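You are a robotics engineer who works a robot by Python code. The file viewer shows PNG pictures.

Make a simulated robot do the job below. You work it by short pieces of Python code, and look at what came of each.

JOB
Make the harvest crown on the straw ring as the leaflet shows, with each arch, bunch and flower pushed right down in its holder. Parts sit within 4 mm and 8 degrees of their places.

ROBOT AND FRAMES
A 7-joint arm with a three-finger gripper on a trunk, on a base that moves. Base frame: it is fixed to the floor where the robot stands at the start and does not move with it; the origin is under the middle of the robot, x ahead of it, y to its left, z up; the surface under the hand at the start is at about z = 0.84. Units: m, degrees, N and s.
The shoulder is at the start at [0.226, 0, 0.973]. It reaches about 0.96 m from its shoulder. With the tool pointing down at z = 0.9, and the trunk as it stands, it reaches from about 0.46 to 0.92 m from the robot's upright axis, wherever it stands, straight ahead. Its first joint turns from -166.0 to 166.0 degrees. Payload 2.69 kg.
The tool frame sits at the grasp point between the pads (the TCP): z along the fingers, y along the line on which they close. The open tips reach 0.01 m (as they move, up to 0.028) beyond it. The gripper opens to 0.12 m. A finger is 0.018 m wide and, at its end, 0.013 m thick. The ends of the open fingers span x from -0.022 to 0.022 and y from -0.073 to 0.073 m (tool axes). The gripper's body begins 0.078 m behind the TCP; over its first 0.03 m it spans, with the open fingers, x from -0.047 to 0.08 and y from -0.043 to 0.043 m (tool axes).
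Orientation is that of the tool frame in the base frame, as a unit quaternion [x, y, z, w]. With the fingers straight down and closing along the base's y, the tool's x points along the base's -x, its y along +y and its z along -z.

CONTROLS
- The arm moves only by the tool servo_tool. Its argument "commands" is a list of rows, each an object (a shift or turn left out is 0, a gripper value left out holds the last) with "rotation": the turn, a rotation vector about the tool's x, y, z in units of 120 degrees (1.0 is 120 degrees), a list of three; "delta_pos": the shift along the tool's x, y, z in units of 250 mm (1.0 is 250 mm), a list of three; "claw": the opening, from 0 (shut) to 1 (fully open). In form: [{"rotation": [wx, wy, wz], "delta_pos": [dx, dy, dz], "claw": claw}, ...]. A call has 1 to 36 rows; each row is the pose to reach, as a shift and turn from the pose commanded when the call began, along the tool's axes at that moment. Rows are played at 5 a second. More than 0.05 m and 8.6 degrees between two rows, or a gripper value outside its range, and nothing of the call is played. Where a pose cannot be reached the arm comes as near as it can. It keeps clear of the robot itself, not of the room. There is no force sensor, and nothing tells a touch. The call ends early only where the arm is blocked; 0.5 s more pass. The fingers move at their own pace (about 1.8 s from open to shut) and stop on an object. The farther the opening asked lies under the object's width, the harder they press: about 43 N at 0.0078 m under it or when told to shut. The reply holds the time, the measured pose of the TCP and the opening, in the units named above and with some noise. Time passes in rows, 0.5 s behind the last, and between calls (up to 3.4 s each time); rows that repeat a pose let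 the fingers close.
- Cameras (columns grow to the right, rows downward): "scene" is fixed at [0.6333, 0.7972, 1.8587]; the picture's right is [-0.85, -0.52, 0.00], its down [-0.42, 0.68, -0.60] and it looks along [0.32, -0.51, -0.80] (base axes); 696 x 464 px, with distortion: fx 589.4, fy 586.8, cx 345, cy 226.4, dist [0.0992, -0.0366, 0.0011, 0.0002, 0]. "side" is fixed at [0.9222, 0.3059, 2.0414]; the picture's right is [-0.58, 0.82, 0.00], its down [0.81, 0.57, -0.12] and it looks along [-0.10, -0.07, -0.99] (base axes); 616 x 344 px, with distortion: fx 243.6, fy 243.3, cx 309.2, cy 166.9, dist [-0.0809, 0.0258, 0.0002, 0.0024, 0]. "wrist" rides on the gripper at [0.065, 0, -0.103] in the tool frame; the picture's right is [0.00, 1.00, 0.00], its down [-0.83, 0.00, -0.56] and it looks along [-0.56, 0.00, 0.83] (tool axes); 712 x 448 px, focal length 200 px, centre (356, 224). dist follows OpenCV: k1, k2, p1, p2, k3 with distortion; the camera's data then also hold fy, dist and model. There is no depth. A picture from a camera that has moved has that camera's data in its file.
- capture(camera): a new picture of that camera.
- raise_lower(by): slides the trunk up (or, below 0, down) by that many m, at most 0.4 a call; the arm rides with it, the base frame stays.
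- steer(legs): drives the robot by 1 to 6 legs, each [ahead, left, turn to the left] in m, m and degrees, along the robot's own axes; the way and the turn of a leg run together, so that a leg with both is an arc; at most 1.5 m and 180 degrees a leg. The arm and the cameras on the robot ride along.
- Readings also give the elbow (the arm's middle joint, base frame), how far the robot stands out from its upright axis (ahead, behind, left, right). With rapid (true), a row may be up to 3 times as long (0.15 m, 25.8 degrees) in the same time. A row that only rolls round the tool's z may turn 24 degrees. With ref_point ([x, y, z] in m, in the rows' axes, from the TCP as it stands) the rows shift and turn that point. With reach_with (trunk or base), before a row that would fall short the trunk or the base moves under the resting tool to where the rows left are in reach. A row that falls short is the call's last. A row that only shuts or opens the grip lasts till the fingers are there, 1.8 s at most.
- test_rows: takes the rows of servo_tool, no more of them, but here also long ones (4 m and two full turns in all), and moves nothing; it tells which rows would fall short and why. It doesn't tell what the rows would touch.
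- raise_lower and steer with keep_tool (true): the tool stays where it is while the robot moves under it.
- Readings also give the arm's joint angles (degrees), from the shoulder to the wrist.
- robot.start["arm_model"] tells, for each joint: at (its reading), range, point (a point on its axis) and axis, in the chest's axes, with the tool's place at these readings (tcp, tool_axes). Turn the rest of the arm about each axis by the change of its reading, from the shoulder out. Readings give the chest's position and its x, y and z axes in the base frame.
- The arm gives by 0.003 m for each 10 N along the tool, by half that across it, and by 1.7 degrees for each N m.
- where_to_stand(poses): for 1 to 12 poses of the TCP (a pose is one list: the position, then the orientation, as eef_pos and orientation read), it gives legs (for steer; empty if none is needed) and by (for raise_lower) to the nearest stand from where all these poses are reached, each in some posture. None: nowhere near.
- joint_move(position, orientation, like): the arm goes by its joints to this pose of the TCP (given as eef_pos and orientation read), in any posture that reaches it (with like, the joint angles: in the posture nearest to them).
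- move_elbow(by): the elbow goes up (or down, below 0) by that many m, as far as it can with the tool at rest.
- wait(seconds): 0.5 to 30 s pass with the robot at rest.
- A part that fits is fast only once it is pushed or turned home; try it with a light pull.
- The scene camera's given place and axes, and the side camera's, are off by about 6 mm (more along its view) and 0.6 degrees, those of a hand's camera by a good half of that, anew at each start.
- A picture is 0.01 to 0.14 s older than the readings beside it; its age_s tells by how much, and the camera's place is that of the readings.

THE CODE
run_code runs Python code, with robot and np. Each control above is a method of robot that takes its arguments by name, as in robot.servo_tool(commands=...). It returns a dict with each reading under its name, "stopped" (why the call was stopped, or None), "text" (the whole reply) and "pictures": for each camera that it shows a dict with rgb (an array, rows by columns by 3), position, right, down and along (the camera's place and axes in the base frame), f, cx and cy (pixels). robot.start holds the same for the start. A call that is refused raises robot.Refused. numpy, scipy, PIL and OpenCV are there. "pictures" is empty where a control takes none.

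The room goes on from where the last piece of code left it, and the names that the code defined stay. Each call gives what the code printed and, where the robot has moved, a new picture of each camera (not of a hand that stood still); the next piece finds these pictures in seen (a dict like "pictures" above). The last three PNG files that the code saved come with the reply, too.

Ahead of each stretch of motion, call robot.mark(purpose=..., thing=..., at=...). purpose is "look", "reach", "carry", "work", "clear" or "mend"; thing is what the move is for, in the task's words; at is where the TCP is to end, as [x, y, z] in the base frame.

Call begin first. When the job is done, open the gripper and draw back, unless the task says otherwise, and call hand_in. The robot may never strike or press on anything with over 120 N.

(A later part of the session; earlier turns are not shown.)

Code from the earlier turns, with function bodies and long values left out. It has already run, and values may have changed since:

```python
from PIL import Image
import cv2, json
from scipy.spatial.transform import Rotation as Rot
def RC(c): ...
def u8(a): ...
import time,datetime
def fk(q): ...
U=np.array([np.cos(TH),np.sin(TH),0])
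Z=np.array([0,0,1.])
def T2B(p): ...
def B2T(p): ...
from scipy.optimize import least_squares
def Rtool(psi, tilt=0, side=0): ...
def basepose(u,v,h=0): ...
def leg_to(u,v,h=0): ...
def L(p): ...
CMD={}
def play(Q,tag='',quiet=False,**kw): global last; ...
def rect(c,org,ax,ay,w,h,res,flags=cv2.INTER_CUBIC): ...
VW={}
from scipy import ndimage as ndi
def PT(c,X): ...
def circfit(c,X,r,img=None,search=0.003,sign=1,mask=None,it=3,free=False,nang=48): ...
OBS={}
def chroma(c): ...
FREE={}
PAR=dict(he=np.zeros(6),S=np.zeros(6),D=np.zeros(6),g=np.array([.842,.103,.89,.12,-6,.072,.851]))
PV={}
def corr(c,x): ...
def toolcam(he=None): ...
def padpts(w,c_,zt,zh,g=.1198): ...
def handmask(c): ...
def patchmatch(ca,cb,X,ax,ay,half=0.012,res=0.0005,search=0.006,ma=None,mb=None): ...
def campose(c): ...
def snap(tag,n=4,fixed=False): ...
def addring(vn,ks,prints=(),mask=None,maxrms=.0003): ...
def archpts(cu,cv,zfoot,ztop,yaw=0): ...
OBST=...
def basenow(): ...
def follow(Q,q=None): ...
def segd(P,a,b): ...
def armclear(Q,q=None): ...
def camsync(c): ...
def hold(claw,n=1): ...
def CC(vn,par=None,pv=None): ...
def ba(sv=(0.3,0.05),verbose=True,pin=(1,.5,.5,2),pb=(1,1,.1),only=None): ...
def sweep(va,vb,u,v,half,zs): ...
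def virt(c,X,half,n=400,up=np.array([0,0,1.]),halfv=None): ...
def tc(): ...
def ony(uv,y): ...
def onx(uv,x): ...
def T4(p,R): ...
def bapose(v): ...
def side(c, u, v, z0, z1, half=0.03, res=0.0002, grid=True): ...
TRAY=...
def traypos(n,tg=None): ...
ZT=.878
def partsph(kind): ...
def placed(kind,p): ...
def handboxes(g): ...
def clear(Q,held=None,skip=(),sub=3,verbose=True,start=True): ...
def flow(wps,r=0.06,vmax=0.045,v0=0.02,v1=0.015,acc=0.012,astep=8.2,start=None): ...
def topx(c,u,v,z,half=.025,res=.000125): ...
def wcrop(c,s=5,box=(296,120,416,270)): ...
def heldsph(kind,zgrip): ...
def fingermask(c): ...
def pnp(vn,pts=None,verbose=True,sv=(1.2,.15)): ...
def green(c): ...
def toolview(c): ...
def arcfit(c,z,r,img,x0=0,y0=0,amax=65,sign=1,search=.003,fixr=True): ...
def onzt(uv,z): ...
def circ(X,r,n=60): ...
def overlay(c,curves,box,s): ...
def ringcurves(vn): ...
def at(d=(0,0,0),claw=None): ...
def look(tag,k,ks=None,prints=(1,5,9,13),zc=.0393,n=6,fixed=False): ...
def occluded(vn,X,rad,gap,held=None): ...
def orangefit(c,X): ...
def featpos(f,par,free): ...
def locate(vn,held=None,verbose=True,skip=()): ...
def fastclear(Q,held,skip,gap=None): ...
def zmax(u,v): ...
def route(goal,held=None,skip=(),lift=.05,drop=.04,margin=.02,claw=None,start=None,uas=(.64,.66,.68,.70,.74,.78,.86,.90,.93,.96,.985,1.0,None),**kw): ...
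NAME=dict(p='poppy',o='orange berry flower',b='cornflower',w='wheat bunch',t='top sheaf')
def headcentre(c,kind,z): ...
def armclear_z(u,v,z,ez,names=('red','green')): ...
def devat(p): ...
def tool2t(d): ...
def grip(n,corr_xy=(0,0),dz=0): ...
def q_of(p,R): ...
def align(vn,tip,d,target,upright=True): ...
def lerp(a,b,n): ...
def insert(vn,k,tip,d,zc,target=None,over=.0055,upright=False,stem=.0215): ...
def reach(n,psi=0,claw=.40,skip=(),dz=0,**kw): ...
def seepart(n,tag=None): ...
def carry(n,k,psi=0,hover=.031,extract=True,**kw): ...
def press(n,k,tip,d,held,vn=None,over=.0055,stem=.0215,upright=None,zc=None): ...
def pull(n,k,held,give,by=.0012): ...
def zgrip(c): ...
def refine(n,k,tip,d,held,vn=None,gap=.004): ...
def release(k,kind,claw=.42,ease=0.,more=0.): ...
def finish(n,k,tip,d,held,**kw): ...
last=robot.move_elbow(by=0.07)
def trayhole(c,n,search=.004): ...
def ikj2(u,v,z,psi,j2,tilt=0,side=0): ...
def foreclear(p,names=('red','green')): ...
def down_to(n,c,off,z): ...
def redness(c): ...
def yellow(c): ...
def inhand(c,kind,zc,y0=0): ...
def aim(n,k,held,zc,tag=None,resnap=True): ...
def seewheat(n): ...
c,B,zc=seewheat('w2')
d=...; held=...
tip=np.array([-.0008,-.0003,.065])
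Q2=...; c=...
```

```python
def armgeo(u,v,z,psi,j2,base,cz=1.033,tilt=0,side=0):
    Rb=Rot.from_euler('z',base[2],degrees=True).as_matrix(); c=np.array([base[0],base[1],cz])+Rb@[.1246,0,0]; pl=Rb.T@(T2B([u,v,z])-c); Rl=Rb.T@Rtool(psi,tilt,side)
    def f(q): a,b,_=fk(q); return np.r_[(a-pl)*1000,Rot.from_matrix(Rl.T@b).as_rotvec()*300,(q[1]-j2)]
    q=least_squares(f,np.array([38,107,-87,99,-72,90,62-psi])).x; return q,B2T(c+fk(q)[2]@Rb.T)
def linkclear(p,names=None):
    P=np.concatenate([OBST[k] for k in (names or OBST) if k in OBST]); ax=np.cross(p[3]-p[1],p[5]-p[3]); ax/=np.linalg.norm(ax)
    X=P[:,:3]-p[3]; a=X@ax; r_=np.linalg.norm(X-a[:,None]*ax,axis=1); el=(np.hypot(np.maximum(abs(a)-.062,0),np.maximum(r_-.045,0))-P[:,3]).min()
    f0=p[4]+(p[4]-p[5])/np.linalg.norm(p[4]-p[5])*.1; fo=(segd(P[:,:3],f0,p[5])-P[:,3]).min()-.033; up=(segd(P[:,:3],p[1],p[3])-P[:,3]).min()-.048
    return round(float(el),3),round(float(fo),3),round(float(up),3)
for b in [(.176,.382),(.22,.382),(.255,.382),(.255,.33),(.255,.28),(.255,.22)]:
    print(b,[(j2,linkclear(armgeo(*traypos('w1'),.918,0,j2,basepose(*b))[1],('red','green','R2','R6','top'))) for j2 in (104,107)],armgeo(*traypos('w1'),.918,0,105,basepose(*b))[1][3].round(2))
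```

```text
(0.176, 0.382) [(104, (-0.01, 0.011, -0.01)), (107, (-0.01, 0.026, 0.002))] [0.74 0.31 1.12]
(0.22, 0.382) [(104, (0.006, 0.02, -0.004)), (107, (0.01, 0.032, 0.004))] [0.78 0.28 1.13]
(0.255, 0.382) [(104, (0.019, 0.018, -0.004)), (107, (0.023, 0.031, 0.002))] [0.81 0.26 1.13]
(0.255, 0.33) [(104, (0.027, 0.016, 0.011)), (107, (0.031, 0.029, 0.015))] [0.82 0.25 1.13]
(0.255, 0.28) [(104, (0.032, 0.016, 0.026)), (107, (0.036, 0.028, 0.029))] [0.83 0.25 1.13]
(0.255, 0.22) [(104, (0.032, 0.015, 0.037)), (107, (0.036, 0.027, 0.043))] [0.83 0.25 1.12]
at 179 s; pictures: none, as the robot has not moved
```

```python
robot.mark(purpose='reach',thing='wheat bunch',at=L(T2B([*traypos('w1'),.918])))
lg=leg_to(.252,.26); lg[2]=0.; print(lg)
last=robot.steer(legs=[lg],keep_tool=True); print(last['text'])
x,y,hd=last['robot x, y, heading']; print(B2T([x,y,0]),B2T(last['elbow']))
c=snap('w1_pre2',4)
for n in ('w2','p2','p3'): 
    try: off,r_,e=trayhole(c,n); print(n,off*1000,r_,e)
    except Exception as ex: print(n,ex)
Image.fromarray(np.hstack([wcrop(VW[v_],4,(296,100,416,250)) for v_ in ('w1_pre','w1_pre2')])).save('b.png')
```

```text
[0.07570646332270399, -0.12182070663678024, 0.0]
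time_s: 182.6
eef_pos: [1.1125, 0.2464, 1.0197]
orientation: [0.988, -0.152, -0.001, -0.001]
finger_gap: 0.044
joint angles: [5.2, 113.7, -88.9, 67.2, -68.2, 99.8, 64.2]
elbow: [0.8464, 0.0125, 1.1832]
trunk travel left (down, up): [-0.612, 0.001]
robot x, y, heading: [0.3155, 0.1712, -17.6]
stands out: [0.827, 0.306, 0.357, 0.306]
chest position: [0.4357, 0.1355, 1.0358]
chest axes: [[0.954, -0.2997, 0.0001], [0.2997, 0.954, -0.0002], [0.0, 0.0002, 1.0]]
[0.249  0.2585 0.    ] [0.8031 0.2676 1.1832]
snap w1_pre2 tcp [0.9871 0.5701 1.0185] dev [-3.94  2.09  0.01] [0.27 0.13 0.06]
w2 [-0.4099  0.6058] 0.005831614662908943 0.000171303174601449
p2 [-0.1981  0.1735] 0.005283865146983555 0.00030431214773031685
p3 [0.3667 1.0957] 0.005178238660413325 0.00020095440970896786
at 183 s; pictures: scene, wrist, side, b.png
```

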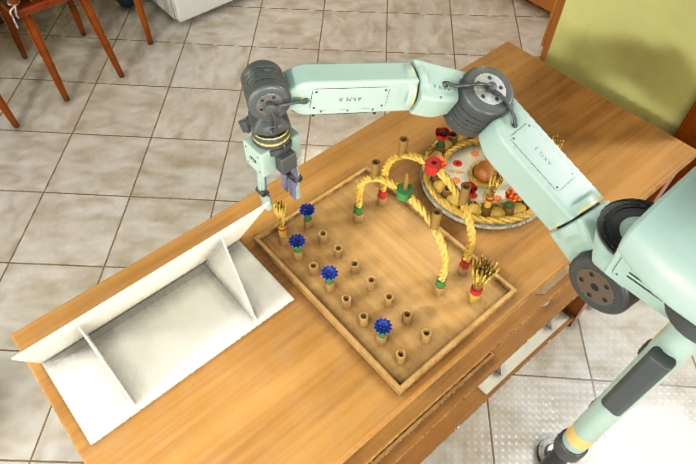

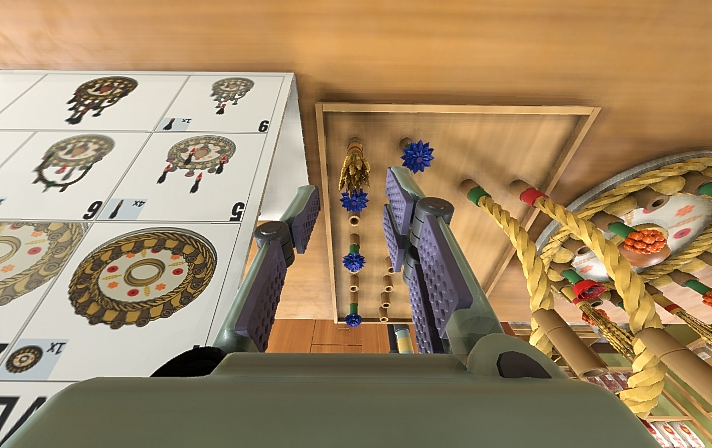

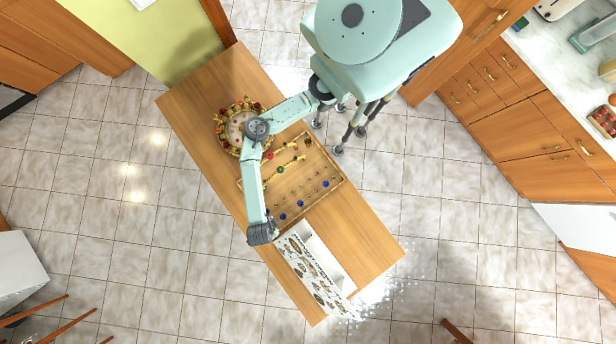

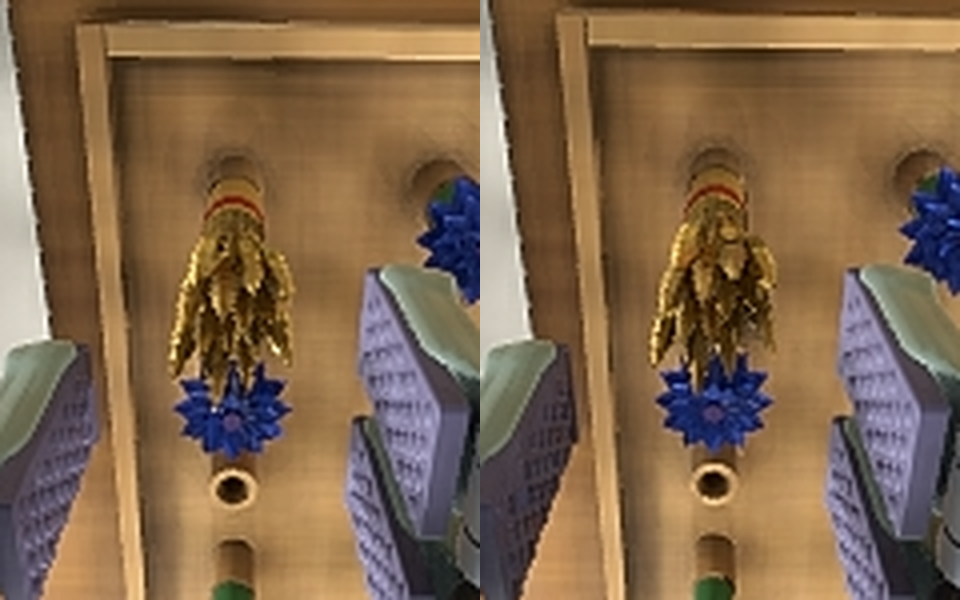

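```python
CMD['p']=CMD['p']+T2B([-.0035,.0001,-.0015])
Q2=down_to('w1',c,np.array([-.0004,.0005]),.918); F=follow(Q2); print(linkclear(F[-1][1],('red','green','R2','R6','top')))
play(Q2,'w1_at'); c,B,zc=seewheat('w1')
if np.hypot(*B[:2])<.005:
    c=grip('w1',(B[0]-.0002,B[1]+.0003)); zc=zgrip(c)-.0007; inhand(c,'w',zc)
    if .015<last['finger_gap']<.023:
        Q,held=carry('w1',2,psi=-50.6,hover=.033+zc-.0395); print(Q[3:9].round(3)); F=follow(Q); print(min(min(linkclear(f[1])) for f in F[2:]))
```

```text
[   4.9271   -0.6314 -101.0945]
arm clearance 0.009 at row 3; max ik err 0.0000; end q [  7. 106. -94.  75. -73.  91.  67.] elbow [0.82 0.25 1.14]
(0.059, array([0.895, 0.339, 1.078]))
(0.035, 0.026, 0.035)
w1_at t 183.8 n 4 uvz [0.993  0.5704 0.9164] err [0.5 2.9 0.5] ang [0.1 0.1 0.1] gap 0.044 q [7.4, 106.5, -93.6, 74.6, -73.0, 90.9, 66.9] el [0.82 0.25 1.14] cz 1.0358
snap w1_at tcp [0.9925 0.5701 0.915 ] dev [ 0.02  2.63 -0.92] [0.17 0.2  0.05]
  zc 0.0374 band [-0.56  0.37 13.88] 0.05
w1_grip t 185.1 n 2 uvz [0.9921 0.5708 0.9168] err [0.4 3.9 0.9] ang [0.1 0.1 0.1] gap 0.019 q [7.5, 106.6, -93.6, 74.9, -72.9, 90.9, 67.1] el [0.82 0.25 1.14] cz 1.0358
snap w1_grip tcp [0.9918 0.5694 0.9161] dev [0.13 2.58 0.26] [0.22 0.18 0.02]
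  band [ 0.35 -0.03 13.97] 0.05 sleeve end [ 0.85  0.2  37.47] 0.11
route [[0.992, 0.567, 0.996], [1.0, 0.465, 1.02], [1.0, 0.28, 1.02], [0.931, 0.18, 1.004]] len 0.50
hand 0.009 (R3, row 12.0) part 0.008 (ringh, row 12.0) rows 13
[[  0.992   0.567   0.953  -0.     -0.      0.      0.09 ]
 [  0.992   0.567   0.972  -0.004   0.      0.      0.09 ]
 [  0.993   0.554   0.997  -1.604   0.      0.      0.09 ]
 [  0.996   0.516   1.008  -6.437   0.      0.      0.09 ]
 [  0.998   0.474   1.016 -11.714   0.      0.      0.09 ]
 [  1.      0.431   1.019 -17.001   0.      0.      0.09 ]]
0.033
at 185 s; pictures: scene, wrist, side, b.png
```

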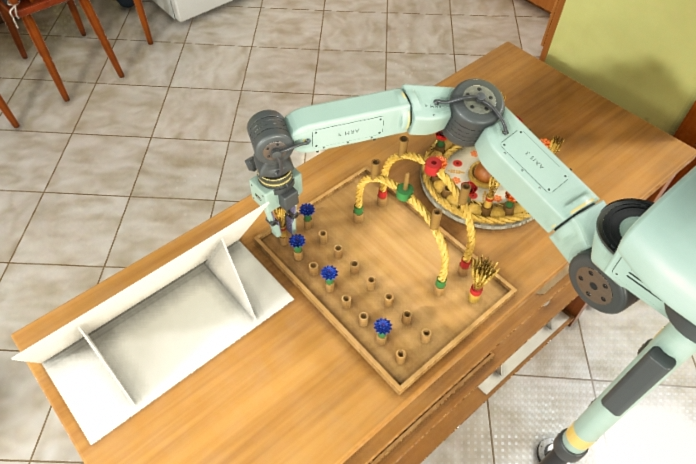

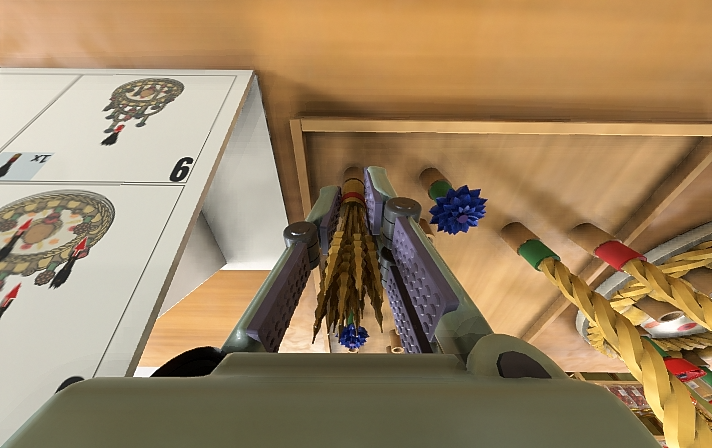

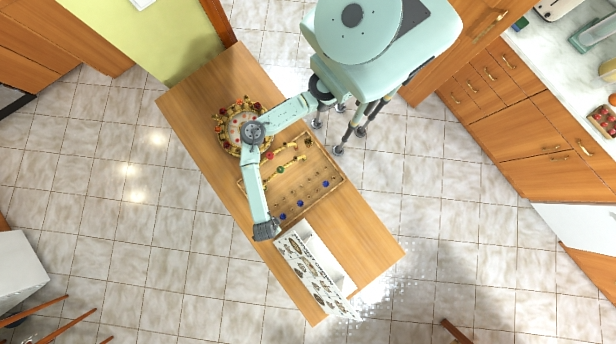

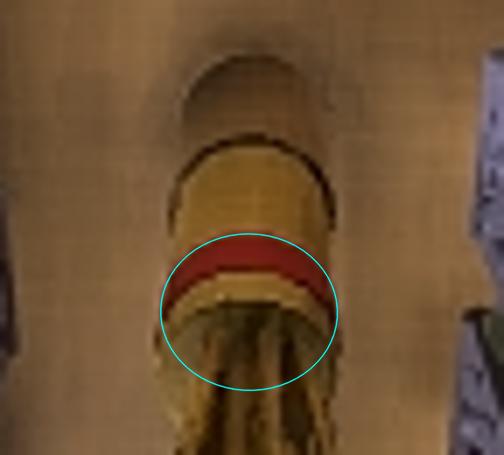

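```python
play(Q,'w1_over'); tip,d=aim('w1',2,held,zc)
```

```text
w1_over t 188.9 n 17 uvz [0.9312 0.1796 0.962 ] err [-0.1 -0.1  0.8] ang [-50.4   0.3  -0.1] gap 0.019 q [66.3, 109.6, -80.3, 105.2, -68.1, 93.8, 91.9] el [ 0.65 -0.04  1.16] cz 1.0356
snap w1_over tcp [0.9315 0.1793 0.9621] dev [ 0.16 -0.37  0.91] [0.28 0.14 0.12]
  band [ 0.34 -0.01 13.97] 0.05 sleeve end [ 0.35  0.21 37.47] 0.14
  feats 10 hole [-0.06 -2.04 70.79] tip [-0.37  0.34 58.97] lean deg [-0.8  0.4]
at 189 s; pictures: scene, wrist, side, a.png
```

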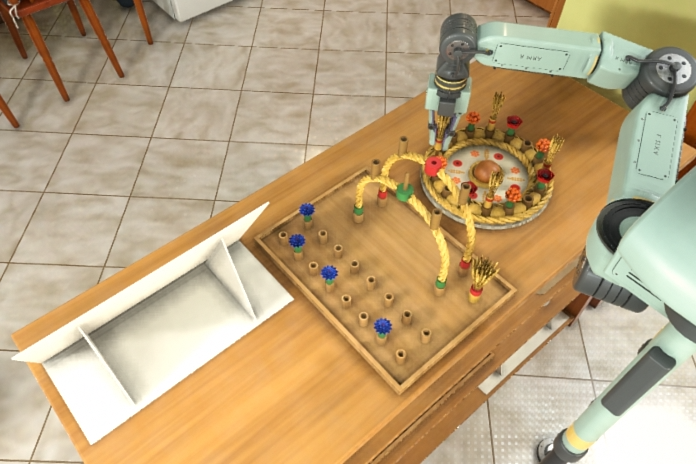

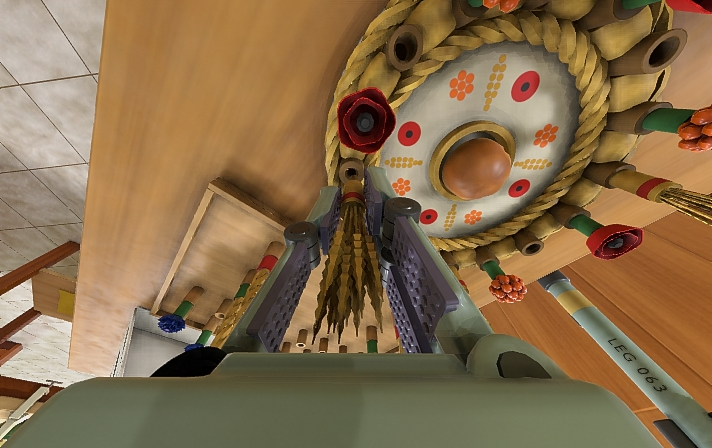

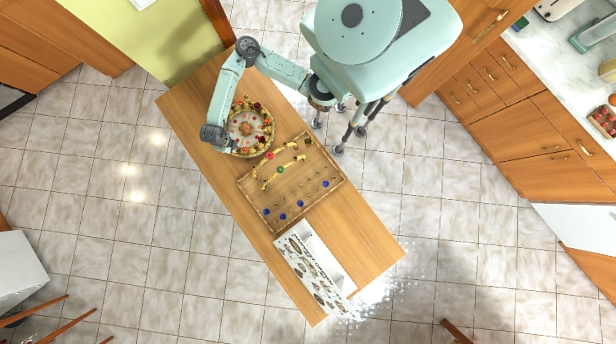

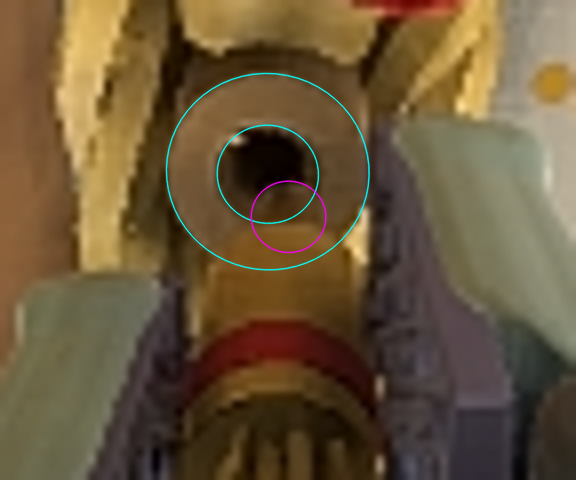

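```python
tip,d=refine('w1',2,tip,d,held)
e,give=press('w1',2,tip,d,held,vn='w1_over2',upright=False,over=.0062)
if -.004<e<.0018 and give>.0025: release(2,'w',ease=give-.0005,more=.0055-give if give<.004 else 0,claw=.35)
def plane_u(c,v,u0,u1,z0,z1,res=.00025):
    im=u8(rect(c,T2B([u1,v,z1]),-U,-Z,u1-u0+1e-9,z1-z0+1e-9,res)).copy()
    for z in np.arange(np.ceil(z0*100),np.floor(z1*100)+1)/100:
        y=int((z1-z)/res); cv2.line(im,(0,y),(12,y),(255,255,255),1); cv2.putText(im,'%d'%round(z*100),(14,y+4),0,.4,(255,255,255),1)
    for u in np.arange(np.ceil(u0*100),np.floor(u1*100)+1)/100:
        x=int((u1-u)/res); cv2.line(im,(x,0),(x,12),(255,255,255),1); cv2.putText(im,'%d'%round(u*100),(x-8,26),0,.4,(255,255,255),1)
    return im
Image.fromarray(plane_u(CC('w2_pre'),.409,.67,.97,.84,1.11)).save('b.png')
Image.fromarray(plane_u(CC('drive'),.409,.67,.97,.84,1.11)).save('c.png')
```

```text
snap w1_over2 tcp [0.9327 0.182  0.9532] dev [-0.59  0.9  -0.16] [0.29 0.28 0.31]
  band [ 0.34 -0.01 13.97] 0.05 sleeve end [ 0.41  0.13 37.47] 0.09
  feats 10 hole [-0.15  1.38 62.27] tip [-0.27  0.21 58.97] lean deg [-0.7  0.2]
  lateral fix [-0.84 -0.83] gap 3.3
snap w1_in tcp [0.9334 0.1813 0.9289] dev [0.94 1.04 6.57] [ 0.2  -0.11  0.28]
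  band [ 0.34 -0.   13.97] 0.06 sleeve end [-1.34  0.22 37.47] 0.05
  PRESS: holder top in tool [ 0.21  0.4  37.13] collar expected z 37.5 give [-0.6  0.5  5.9]
at 192 s; pictures: scene, wrist, side, a.png, b.png, c.png
```

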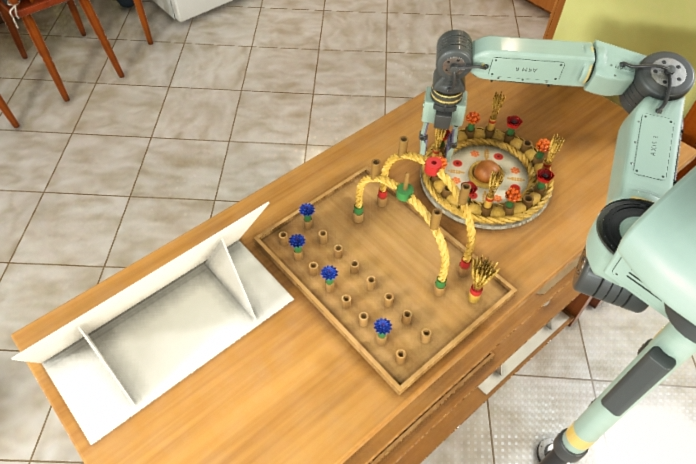

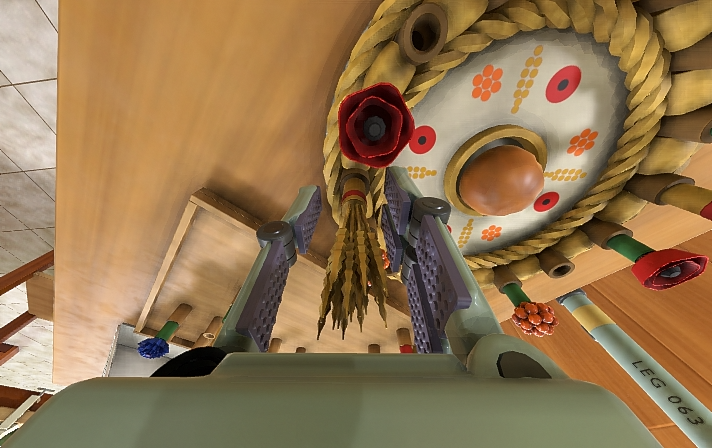

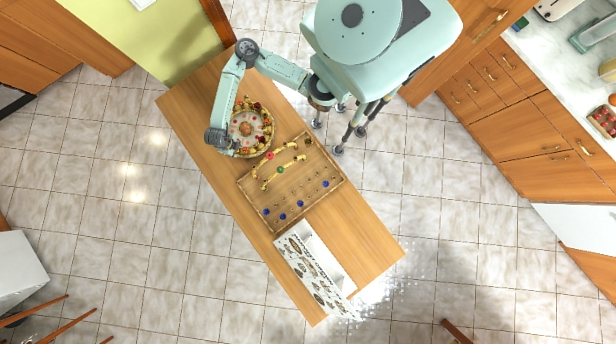

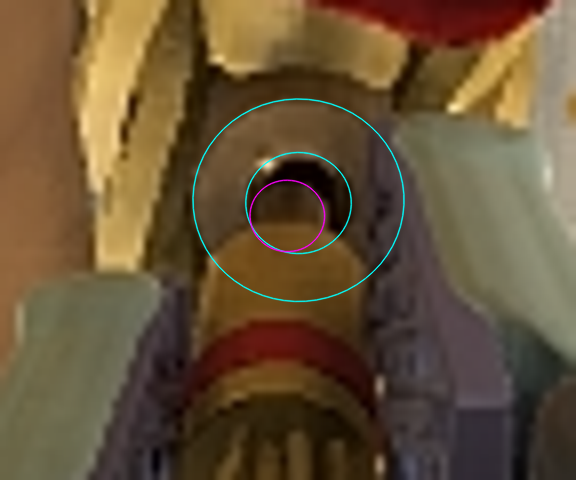

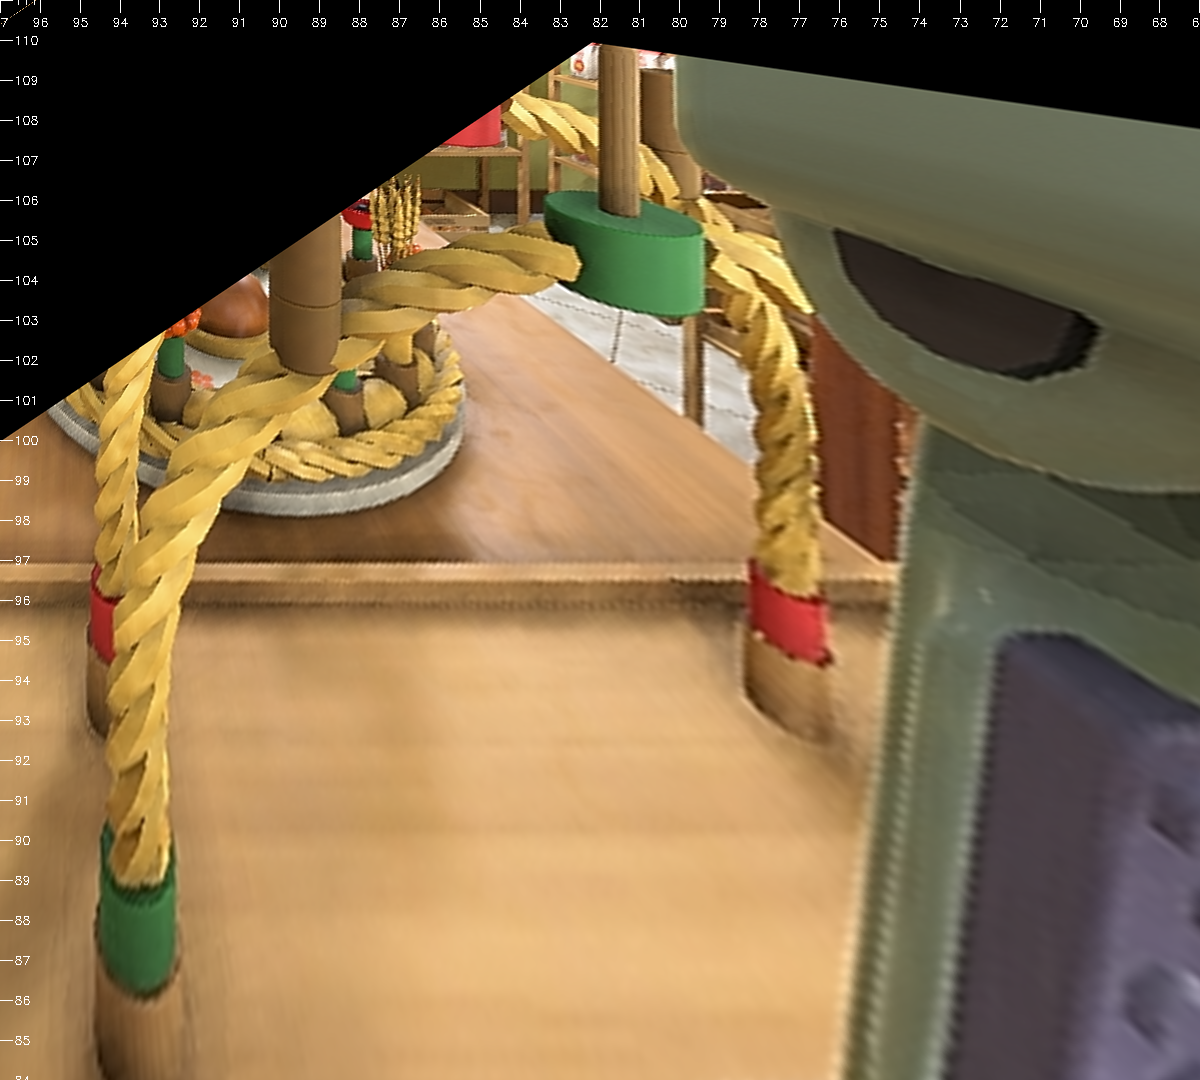

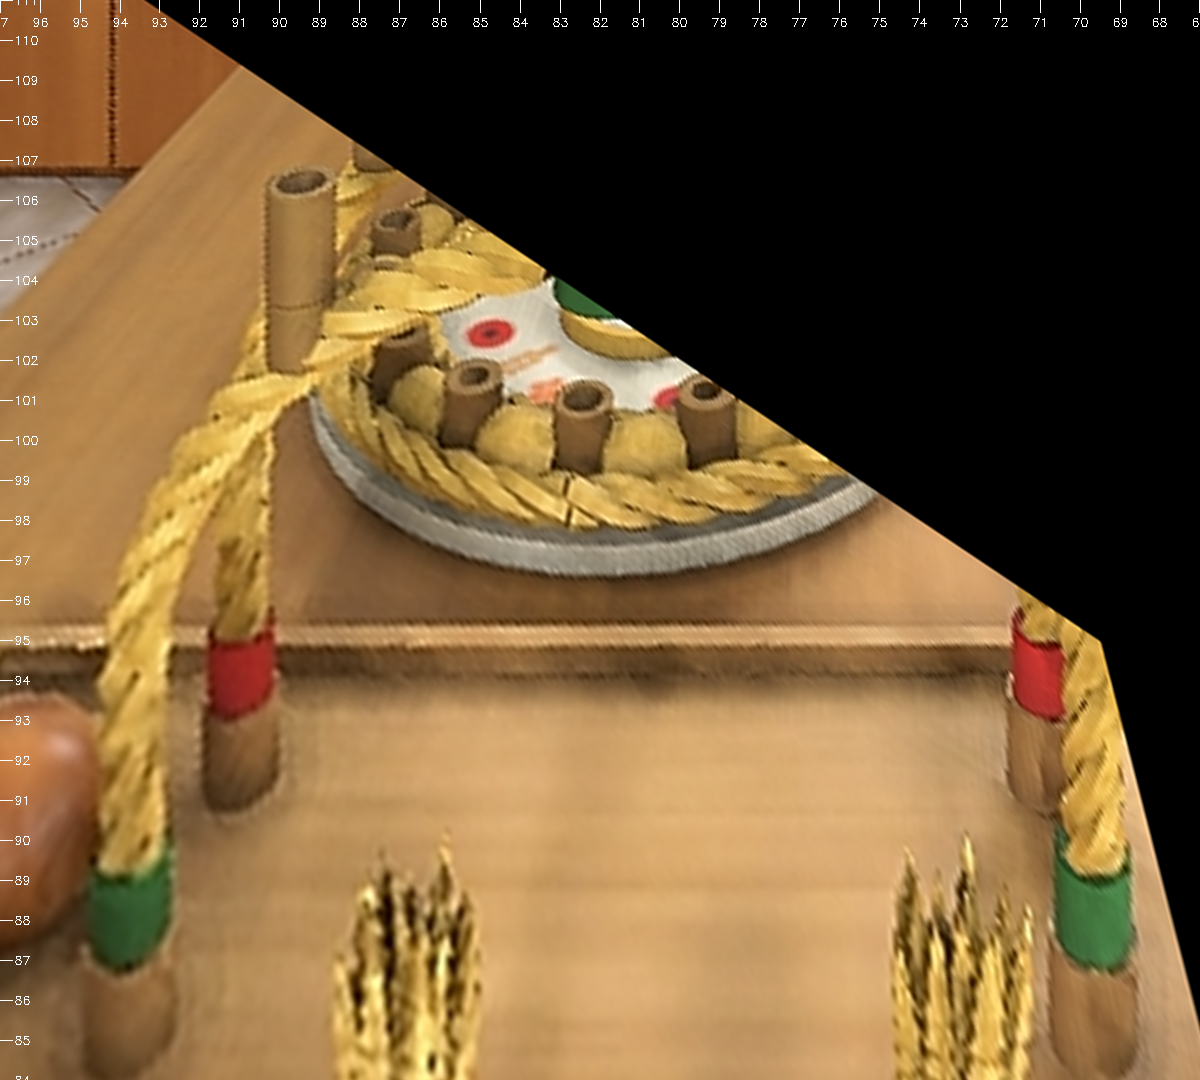

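```python
def archmodel(kind):
    # spheres; x along the arch, z up from the holders' top
    zc=.047 if kind=='g' else .069; zt=.187 if kind=='g' else .203; o=[]
    for a in np.linspace(0,np.pi,41): o.append([.12*np.cos(a),0,zc+.12*np.sin(a),.008])
    for s in(-1,1):
        o+=[[s*.12,0,z,.008] for z in np.arange(.028,zc,.008)]+[[s*.12,0,z,.0098] for z in (.006,.014)]+[[s*.12,0,z,.006] for z in (-.016,-.008)]
        o+=[[s*.078,0,z,.0088] for z in np.arange(zt-.006,zt-.048,-.008)]
    o+=[[.009*np.cos(a),.009*np.sin(a),zc+.12+dz,.009] for a in np.arange(8)*np.pi/4 for dz in(-.003,.003)]
    if kind=='g': o+=[[0,0,z,.004] for z in np.arange(.182,.218,.005)]
    return np.array(o)
def archat(kind,p,yaw):
    m=archmodel(kind).copy(); m[:,:3]=Rot.from_euler('z',yaw,degrees=True).apply(m[:,:3])+p; return m
GP=np.array([.8168,.4092,ZT]); RP=np.array([.8168,.3393,ZT])
OBST['green']=archat('g',GP,0); OBST['red']=archat('r',RP,0)
NAME['g']='green arch'; NAME['r']='red arch'
p=B2T(CMD['p'])
Q=flow([(p[0],p[1],1.085,-50.6,0,0,None,.045),(0.87,0.29,1.155,-25,0,0,.38),(GP[0],GP[1]-.001,1.155,0,0,0,.38,.03),(GP[0],GP[1]-.001,1.092,0,0,0,.38)])
clear(Q,skip=('R2','ringh','R1','R3')); F=follow(Q); print(max(f[2] for f in F),min(min(linkclear(f[1])) for f in F))
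robot.mark(purpose='reach',thing='green arch',at=L(T2B([GP[0],GP[1],1.044])))
play(Q,'g_pre'); c=snap('g_pre',6,True); locate('g_pre')
```

```text
hand 0.012 (green, row 13.0)  rows 13
9.387691118958237e-06 0.12
g_pre t 194.8 n 13 uvz [0.8171 0.4095 1.094 ] err [0.3 1.3 2. ] ang [ 0.1  0.2 -0. ] gap 0.0453 q [41.7, 118.0, -61.2, 108.6, -52.9, 104.7, 79.5] el [0.73 0.08 1.22] cz 1.0342
snap g_pre tcp [0.8161 0.4105 1.0941] dev [-0.69  2.26  2.07] [ 0.05  0.2  -0.01]
  feats ['h4', 'h12', 'r1', 'r9', 'r13', 'o11', 'o15']
pnp g_pre 7 rms 0.07 pv [ 1.78 -1.69 -0.26  0.01 -0.06  0.04] tcp [0.8177 0.4088 1.0933] dev [0.88 0.62 1.33] [ 0.09  0.19 -0.08]
at 195 s; pictures: scene, wrist, side
```

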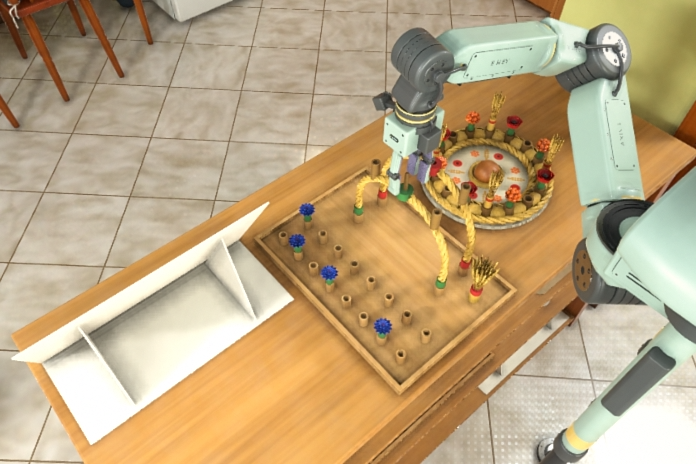

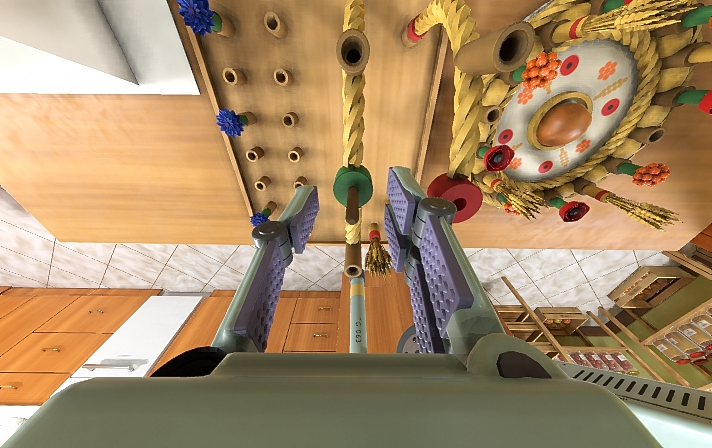

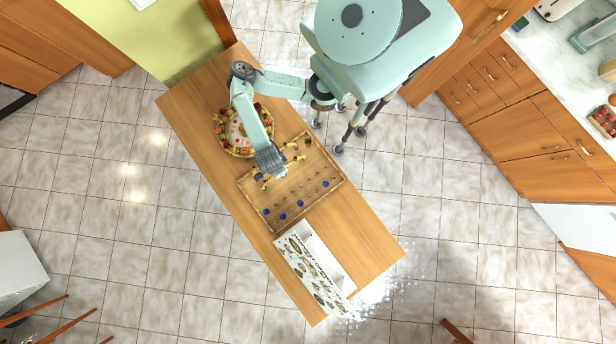

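```python
EMPTY_AT={'g_pre':[n for n in TRAY if n[0]!='b'],'w2_pre':['p1','o1','w3','p2','p3','o2','w4'],'w3_pre':['p1','o1'],'w4_at':['o2','p2','p3','o1','w3'],'o1_pre':['p1','p2'],'o4_at':['p4','o3','p3'],'o3_at':['p4'],'w1_pre2':['w2','p2','p3'],'p3_at':['p2'],'w3_at':['o1','p1']}
def addtray(vn,names,search=.003):
    cc=CC(vn); fm=ndi.binary_erosion(fingermask(VW[vn])); s=''
    for n in names:
        X=FREE.get('t'+n,np.r_[traypos(n),ZT]); uv=PT(cc,X)
        if not(8<uv[0]<704 and 8<uv[1]<345): continue
        o=circfit(cc,X,.0055,free=True,search=search,mask=fm)
        if o and abs(o['r']-.0055)<.0005 and o['rms']<.00022 and o['n']>34: OBS[(vn,'t'+n)]=o['uv']; FREE.setdefault('t'+n,X.copy()); s+=' %s(%.1f,%.1f)'%(n,*((o['X']-X)[:2]*1000))
    print(vn,s)
for vn,names in EMPTY_AT.items(): addtray(vn,names)
def addtubes(vn,fs,search=.003):
    cc=CC(vn); s=''
    for f in fs:
        r0=.0046 if f=='rhub' else .0056; o=circfit(cc,FREE[f],r0,free=True,search=search)
        ok=o and abs(o['r']-r0)<.0006 and o['rms']<.0003
        if ok: OBS[(vn,f)]=o['uv']
        if o: s+=' %s%s(%.1f,%.1f r%.1f e%.2f)'%(f,'' if ok else 'X',*((o['X']-FREE[f])[:2]*1000),o['r']*1000,o['rms']*1000)
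    print(vn,s)
addtubes('g_pre',['gt0','gt1','rt0'])
ims=[]
for vn in ('g_pre',):
    cc=CC(vn); ims=[topx(cc,*FREE[f],half=.02,res=.000125) for f in ('gt0','gt1','rt0')]+[topx(cc,.8168,.4092,1.056,half=.02),topx(cc,.8168,.4092,1.098,half=.02)]
Image.fromarray(np.hstack(ims)).save('a.png')
```

```text
g_pre  p1(-0.3,-1.0) w3(-0.0,-1.0) o2(0.1,-1.0) w2(-0.0,-1.0) p2(0.4,-1.1) p3(0.5,-0.9)
w2_pre  p1(-1.2,-0.7) o1(-1.6,-0.4) p2(-1.2,0.2) p3(-1.2,0.1)
w3_pre  o1(-0.7,0.7)
w4_at  o2(0.5,2.0) p2(0.9,1.6) p3(0.7,1.6)
o1_pre  p1(-1.0,0.9)
o4_at  p4(0.2,2.3) o3(0.5,2.4)
o3_at 
w1_pre2  w2(-0.4,0.6) p3(0.4,1.1)
p3_at  p2(-0.8,1.4)
w3_at  o1(-1.4,1.0)
g_pre  gt0(-0.2,0.4 r5.2 e0.12) gt1(-0.4,-0.2 r5.8 e0.12) rt0(-0.6,-0.1 r5.8 e0.09)
at 195 s; pictures: a.png
```

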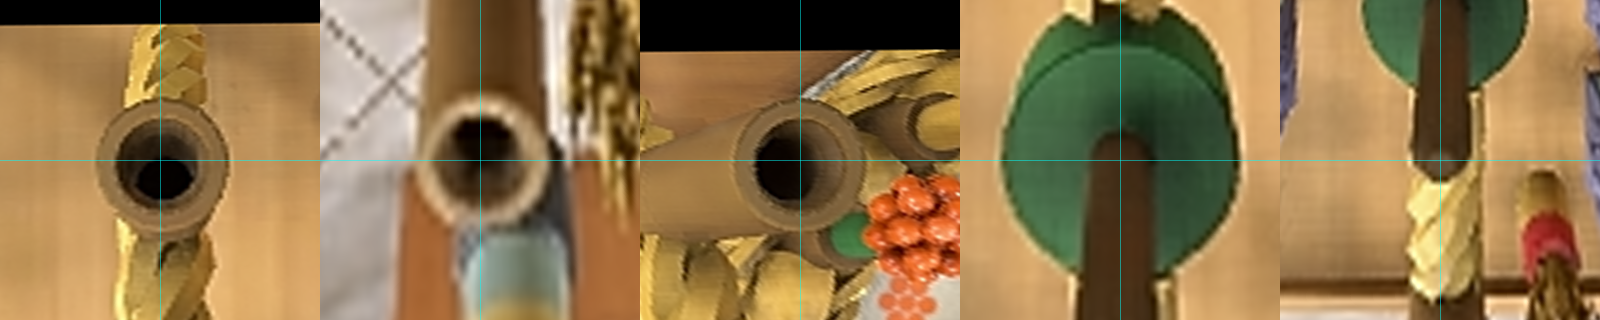

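```python
for vn in ('w2_pre','w3_pre'):
    old={k:v for k,v in OBS.items() if k[0]==vn}
del OBS[('g_pre','gt0')]
cc=CC('g_pre'); o=circfit(cc,FREE['gt0'],.0059,free=True,search=.001); print(o['X'],o['r'],o['rms']); OBS[('g_pre','gt0')]=PT(cc,[.8945,.4085,FREE['gt0'][2]])
print(circfit(cc,[.8945,.4085,FREE['gt0'][2]],.0083,free=True,search=.001,sign=-1),circfit(cc,[.8945,.4085,FREE['gt0'][2]],.0083,free=True,search=.001,sign=1))
keep={'S','D','start','over1','leaf1','leaf2','ball_pre','ball_over','ball_down','ball_up','p1_over','p2_over','p2_in','p4_over','o3_over','o2_over','w3_over','w4_over','w2_over','w1_over','g_pre','w2_pre','w4_at'}
OBS_ALL=dict(OBS)
for k in [k for k in OBS if k[0] not in keep]: del OBS[k]
fs=[f for f in FREE if f[0]=='t']; print(fs)
for f in fs: del FREE[f]
TP=np.array([.9918,.504,0.,ZT])
_fp=featpos
def featpos(f,par,free):
    if f in free: return np.array(free[f])
    if f[0]=='t':
        a=free['TA']; b=free['TB']; return np.r_[traypos(f[1:],np.array([a[0],a[1],b[0]*1000,.05,.065])),a[2]]
    return _fp(f,par,free)
FREE['TA']=np.array([.9918,.504,ZT]); FREE['TB']=np.zeros(3)
import inspect
def ba2(sv=(1.,.1),pin=(1,.5,.5,2),pb=(1,1,.1)):
    views=sorted({v for v,f in OBS}); wv=[v for v in views if v not in('S','D')]; fr=sorted(f for f in FREE if f[0]=='T' or any(k[1]==f for k in OBS))
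    sg=np.array([1e3,1e3,1e3,1e3,1,1e3,1e3]); N0=35
    x0=np.r_[PAR['he'],PAR['S'],PAR['D'],PAR['g']*sg,PAR['in'],PAR['b0'],PAR['b1'],np.concatenate([PV.get(v,np.zeros(6)) for v in wv]),np.concatenate([np.array(FREE[f])*1e3 for f in fr])]
    byv={v:[f for (vv,f) in OBS if vv==v] for v in views}; uvs={v:np.array([OBS[(v,f)] for f in byv[v]]) for v in views}
    def un(x):
        par=dict(he=x[:6],S=x[6:12],D=x[12:18],g=x[18:25]/sg,b0=x[29:32],b1=x[32:35]); par['in']=x[25:29]; pv={v:x[N0+6*i:N0+6+6*i] for i,v in enumerate(wv)}; o=N0+6*len(wv)
        return par,pv,{f:x[o+3*i:o+3+3*i]/1e3 for i,f in enumerate(fr)}
    def res(x,sep=False):
        par,pv,free=un(x); out={}
        for v in views: out[v]=(PT(CC(v,par,pv),np.array([featpos(f,par,free) for f in byv[v]]))-uvs[v])
        if sep: return out
        e=np.concatenate([o.ravel()/0.12 for o in out.values()]); e=np.sign(e)*np.sqrt(8*(np.sqrt(1+e*e/4)-1))
        return np.r_[e,par['he']/[3,3,3,.35,.35,.35],par['S']/[6,6,10,.6,.6,.6],par['D']/[6,6,10,.6,.6,.6],par['in']/pin,par['b0']/pb,par['b1']/pb,np.concatenate([pv[v]/np.repeat(sv,3) for v in wv]),free['TB'][1:]*1e3]
    o=least_squares(res,x0,max_nfev=7); par,pv,free=un(o.x); sd=np.sqrt(np.diag(np.linalg.pinv(o.jac.T@o.jac)))
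    print('cost',round(o.cost,1),len(o.fun),'he',par['he'].round(2),sd[:6].round(2),'in',par['in'].round(2),sd[25:29].round(2)); print('g',par['g'],sd[18:25].round(2)); print('S',par['S'].round(2))
    print({v:float(np.sqrt((e**2).mean()).round(2)) for v,e in res(o.x,True).items()}); return par,pv,free
t0=time.time(); par2,pv2,free2=ba2(); print(time.time()-t0,PAR['he'],PAR['g']); print({k:v for k,v in free2.items() if k[0]!='L'})
```

```text
[0.8952 0.4097 1.0652] 0.005156757255858305 0.00015953548419188942
{'X': array([0.8943, 0.4096, 1.0652]), 'r': np.float64(0.00828092256105345), 'rms': 0.0002443030483425153, 'n': 41, 'w': 2.4994188599380553, 'uv': array([351.2558,  52.634 ])} {'X': array([0.8958, 0.4078, 1.0652]), 'r': np.float64(0.007149860656355274), 'rms': 0.0002962525164446183, 'n': 48, 'w': 8.961267859618735, 'uv': array([354.9803,  48.7269])}
['tp1', 'tw3', 'to2', 'tw2', 'tp2', 'tp3', 'to1', 'tp4', 'to3']
cost 156.1 778 he [ 2.98 -0.18  4.91  0.01  0.01 -0.26] [0.53 1.21 1.65 0.04 0.05 0.06] in [ 0.31 -0.04  0.13  0.02] [0.2  0.07 0.16 0.23]
g [ 0.8394  0.1044  0.889   0.12   -5.6649  0.071   0.8543] [0.51 0.51 2.01 0.17 0.07 0.1  2.02]
S [-2.53  0.75 -2.54  0.14  0.47 -0.13]
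{'D': 0.03, 'S': 0.09, 'ball_down': 0.04, 'ball_over': 0.08, 'ball_pre': 0.07, 'ball_up': 0.08, 'g_pre': 0.07, 'leaf1': 0.03, 'leaf2': 0.03, 'o2_over': 0.1, 'o3_over': 0.17, 'over1': 0.12, 'p1_over': 0.09, 'p2_in': 0.09, 'p2_over': 0.06, 'p4_over': 0.13, 'start': 0.08, 'w1_over': 0.08, 'w2_over': 0.09, 'w2_pre': 0.09, 'w3_over': 0.07, 'w4_at': 0.26, 'w4_over': 0.06}
24.153274297714233 [ 2.1232  1.2755  3.3263  0.0554  0.081  -0.2263] [ 0.8401  0.1043  0.8911  0.12   -5.5926  0.0709  0.8564]
{'TA': array([0.9917, 0.5042, 0.8757]), 'TB': array([-0.0002,  0.    , -0.    ]), 'gt0': array([0.8948, 0.4089, 1.063 ]), 'gt1': array([0.7388, 0.4098, 1.0628]), 'rhub': array([0.8168, 0.3395, 1.0762]), 'rt0': array([0.8949, 0.3394, 1.0783]), 'rt1': array([0.7396, 0.3398, 1.0785])}
at 195 s; pictures: none, as the robot has not moved
```

```python
import inspect
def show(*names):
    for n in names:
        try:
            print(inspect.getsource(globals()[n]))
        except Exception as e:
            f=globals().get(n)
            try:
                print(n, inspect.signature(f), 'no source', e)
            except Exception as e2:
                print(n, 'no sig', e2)
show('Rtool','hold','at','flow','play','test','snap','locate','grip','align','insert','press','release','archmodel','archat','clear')
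print(CMD)
print(list(OBST.keys()))
```

```text
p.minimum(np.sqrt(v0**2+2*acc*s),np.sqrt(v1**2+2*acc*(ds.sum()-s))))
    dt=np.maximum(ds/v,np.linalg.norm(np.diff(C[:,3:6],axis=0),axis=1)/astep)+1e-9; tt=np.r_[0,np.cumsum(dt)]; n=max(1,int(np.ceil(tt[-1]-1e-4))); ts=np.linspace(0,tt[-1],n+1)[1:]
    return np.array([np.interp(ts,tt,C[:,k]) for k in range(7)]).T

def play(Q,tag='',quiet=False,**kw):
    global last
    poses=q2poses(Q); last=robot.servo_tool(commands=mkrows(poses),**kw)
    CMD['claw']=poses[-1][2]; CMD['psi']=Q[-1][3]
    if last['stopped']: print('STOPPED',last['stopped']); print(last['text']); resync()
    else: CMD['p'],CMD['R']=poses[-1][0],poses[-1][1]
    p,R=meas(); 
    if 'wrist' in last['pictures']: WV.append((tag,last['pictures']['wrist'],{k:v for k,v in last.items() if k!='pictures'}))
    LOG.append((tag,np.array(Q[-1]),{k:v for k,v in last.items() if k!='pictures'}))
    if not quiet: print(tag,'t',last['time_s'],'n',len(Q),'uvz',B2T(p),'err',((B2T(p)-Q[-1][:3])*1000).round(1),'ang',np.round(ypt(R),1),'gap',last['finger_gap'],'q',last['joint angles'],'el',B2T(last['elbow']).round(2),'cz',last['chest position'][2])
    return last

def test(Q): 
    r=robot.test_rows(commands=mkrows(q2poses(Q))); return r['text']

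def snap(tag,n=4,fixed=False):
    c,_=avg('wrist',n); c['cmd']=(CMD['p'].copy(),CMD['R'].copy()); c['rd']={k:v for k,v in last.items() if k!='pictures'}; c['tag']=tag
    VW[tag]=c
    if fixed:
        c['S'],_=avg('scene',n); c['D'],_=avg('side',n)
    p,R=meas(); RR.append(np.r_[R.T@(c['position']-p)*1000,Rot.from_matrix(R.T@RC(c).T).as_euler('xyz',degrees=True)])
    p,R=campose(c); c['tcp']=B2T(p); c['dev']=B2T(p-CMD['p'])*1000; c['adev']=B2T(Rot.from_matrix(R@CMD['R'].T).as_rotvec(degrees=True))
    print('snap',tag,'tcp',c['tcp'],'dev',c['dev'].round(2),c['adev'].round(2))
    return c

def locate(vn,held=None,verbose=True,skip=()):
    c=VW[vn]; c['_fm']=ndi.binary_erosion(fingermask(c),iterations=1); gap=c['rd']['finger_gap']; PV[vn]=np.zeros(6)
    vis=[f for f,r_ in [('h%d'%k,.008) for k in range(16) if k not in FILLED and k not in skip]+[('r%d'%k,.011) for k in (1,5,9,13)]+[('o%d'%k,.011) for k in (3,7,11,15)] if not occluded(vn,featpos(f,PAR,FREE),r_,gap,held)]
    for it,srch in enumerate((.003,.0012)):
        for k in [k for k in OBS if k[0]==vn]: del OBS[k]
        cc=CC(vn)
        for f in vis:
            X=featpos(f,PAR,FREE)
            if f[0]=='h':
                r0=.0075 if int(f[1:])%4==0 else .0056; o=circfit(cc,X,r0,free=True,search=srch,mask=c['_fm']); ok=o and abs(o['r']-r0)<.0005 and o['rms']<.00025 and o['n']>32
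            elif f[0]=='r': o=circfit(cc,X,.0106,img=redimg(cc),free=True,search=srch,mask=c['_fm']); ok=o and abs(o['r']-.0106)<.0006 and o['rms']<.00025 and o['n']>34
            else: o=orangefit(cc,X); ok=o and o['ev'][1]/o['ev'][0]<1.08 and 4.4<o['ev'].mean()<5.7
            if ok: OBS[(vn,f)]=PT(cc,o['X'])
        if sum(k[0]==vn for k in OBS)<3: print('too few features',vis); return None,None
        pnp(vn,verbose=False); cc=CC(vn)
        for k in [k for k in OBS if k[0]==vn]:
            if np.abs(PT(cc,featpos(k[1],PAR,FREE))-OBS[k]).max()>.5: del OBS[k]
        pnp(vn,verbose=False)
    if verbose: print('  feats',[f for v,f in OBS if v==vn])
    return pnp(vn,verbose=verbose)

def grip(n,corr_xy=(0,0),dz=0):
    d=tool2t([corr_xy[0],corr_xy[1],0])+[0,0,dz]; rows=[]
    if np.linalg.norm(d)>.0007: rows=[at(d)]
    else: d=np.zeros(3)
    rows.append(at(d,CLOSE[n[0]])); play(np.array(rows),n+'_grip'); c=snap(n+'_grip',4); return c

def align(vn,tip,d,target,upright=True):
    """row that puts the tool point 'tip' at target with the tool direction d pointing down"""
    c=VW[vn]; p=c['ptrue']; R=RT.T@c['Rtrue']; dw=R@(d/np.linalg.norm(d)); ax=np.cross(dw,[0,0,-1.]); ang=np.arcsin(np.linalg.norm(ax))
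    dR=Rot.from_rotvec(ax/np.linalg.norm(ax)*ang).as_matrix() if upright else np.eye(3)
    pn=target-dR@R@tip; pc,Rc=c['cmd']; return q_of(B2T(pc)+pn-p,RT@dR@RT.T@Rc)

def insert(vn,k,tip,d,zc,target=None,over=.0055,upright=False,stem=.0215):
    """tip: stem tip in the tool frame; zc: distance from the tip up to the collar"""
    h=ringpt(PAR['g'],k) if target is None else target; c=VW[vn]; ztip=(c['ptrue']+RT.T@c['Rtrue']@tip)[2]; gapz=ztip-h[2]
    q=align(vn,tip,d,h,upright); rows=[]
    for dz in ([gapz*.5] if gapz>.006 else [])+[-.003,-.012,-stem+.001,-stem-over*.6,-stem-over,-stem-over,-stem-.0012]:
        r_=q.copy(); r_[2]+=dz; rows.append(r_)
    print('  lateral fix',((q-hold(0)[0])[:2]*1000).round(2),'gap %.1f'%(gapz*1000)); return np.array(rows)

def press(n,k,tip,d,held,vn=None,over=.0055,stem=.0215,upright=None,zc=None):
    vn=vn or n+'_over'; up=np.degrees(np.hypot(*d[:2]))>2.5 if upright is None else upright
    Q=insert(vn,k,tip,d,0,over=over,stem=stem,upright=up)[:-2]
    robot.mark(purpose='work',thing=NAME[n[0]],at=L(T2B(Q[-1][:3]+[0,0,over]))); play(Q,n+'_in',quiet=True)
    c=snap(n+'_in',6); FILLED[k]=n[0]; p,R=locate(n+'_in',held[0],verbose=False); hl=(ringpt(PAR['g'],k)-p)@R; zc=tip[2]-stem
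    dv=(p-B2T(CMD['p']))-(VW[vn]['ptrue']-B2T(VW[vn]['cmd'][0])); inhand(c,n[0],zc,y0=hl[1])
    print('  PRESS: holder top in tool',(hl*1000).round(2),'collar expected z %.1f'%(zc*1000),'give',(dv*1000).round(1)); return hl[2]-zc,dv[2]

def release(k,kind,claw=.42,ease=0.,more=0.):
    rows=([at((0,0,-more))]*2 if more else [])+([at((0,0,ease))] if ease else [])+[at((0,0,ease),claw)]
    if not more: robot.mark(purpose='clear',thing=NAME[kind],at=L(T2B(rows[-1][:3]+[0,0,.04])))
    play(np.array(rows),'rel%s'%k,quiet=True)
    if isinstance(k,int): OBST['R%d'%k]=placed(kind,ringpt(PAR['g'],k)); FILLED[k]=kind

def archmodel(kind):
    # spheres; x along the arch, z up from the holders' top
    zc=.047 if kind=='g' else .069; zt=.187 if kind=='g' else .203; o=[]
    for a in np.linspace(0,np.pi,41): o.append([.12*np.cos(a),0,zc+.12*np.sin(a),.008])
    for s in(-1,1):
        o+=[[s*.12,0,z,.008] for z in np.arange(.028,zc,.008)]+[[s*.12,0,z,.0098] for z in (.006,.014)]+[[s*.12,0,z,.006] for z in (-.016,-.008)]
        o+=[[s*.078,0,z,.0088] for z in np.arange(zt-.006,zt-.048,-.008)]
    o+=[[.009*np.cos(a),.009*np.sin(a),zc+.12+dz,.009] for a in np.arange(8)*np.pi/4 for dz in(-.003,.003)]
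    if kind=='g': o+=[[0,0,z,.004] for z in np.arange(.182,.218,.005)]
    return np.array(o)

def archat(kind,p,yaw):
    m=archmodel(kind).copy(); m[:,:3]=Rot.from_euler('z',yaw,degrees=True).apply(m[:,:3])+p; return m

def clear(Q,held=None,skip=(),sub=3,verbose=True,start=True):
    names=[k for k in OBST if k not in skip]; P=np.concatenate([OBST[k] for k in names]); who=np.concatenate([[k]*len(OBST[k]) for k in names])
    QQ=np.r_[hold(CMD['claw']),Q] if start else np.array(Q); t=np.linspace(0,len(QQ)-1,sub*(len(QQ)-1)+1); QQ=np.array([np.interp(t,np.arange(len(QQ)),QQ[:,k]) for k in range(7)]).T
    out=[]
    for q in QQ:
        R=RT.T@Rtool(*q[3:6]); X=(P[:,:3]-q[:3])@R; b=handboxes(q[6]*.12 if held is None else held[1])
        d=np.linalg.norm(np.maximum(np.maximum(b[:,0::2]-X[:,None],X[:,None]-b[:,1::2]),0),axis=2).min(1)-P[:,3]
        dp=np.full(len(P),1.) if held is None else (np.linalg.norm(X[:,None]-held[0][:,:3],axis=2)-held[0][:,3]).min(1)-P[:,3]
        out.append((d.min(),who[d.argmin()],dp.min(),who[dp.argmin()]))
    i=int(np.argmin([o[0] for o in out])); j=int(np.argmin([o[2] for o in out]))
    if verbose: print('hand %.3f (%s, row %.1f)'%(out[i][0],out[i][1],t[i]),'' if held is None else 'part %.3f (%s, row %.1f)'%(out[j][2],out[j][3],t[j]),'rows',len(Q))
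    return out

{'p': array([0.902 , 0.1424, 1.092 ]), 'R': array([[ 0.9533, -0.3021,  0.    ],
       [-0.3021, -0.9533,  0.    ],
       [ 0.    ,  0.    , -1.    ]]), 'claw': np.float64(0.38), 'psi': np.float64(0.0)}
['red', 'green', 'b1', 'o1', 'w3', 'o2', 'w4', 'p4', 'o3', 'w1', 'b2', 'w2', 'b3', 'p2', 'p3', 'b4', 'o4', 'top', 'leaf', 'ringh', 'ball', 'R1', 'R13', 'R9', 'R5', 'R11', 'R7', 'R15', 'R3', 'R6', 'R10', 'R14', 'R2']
at 195 s; pictures: none, as the robot has not moved
```

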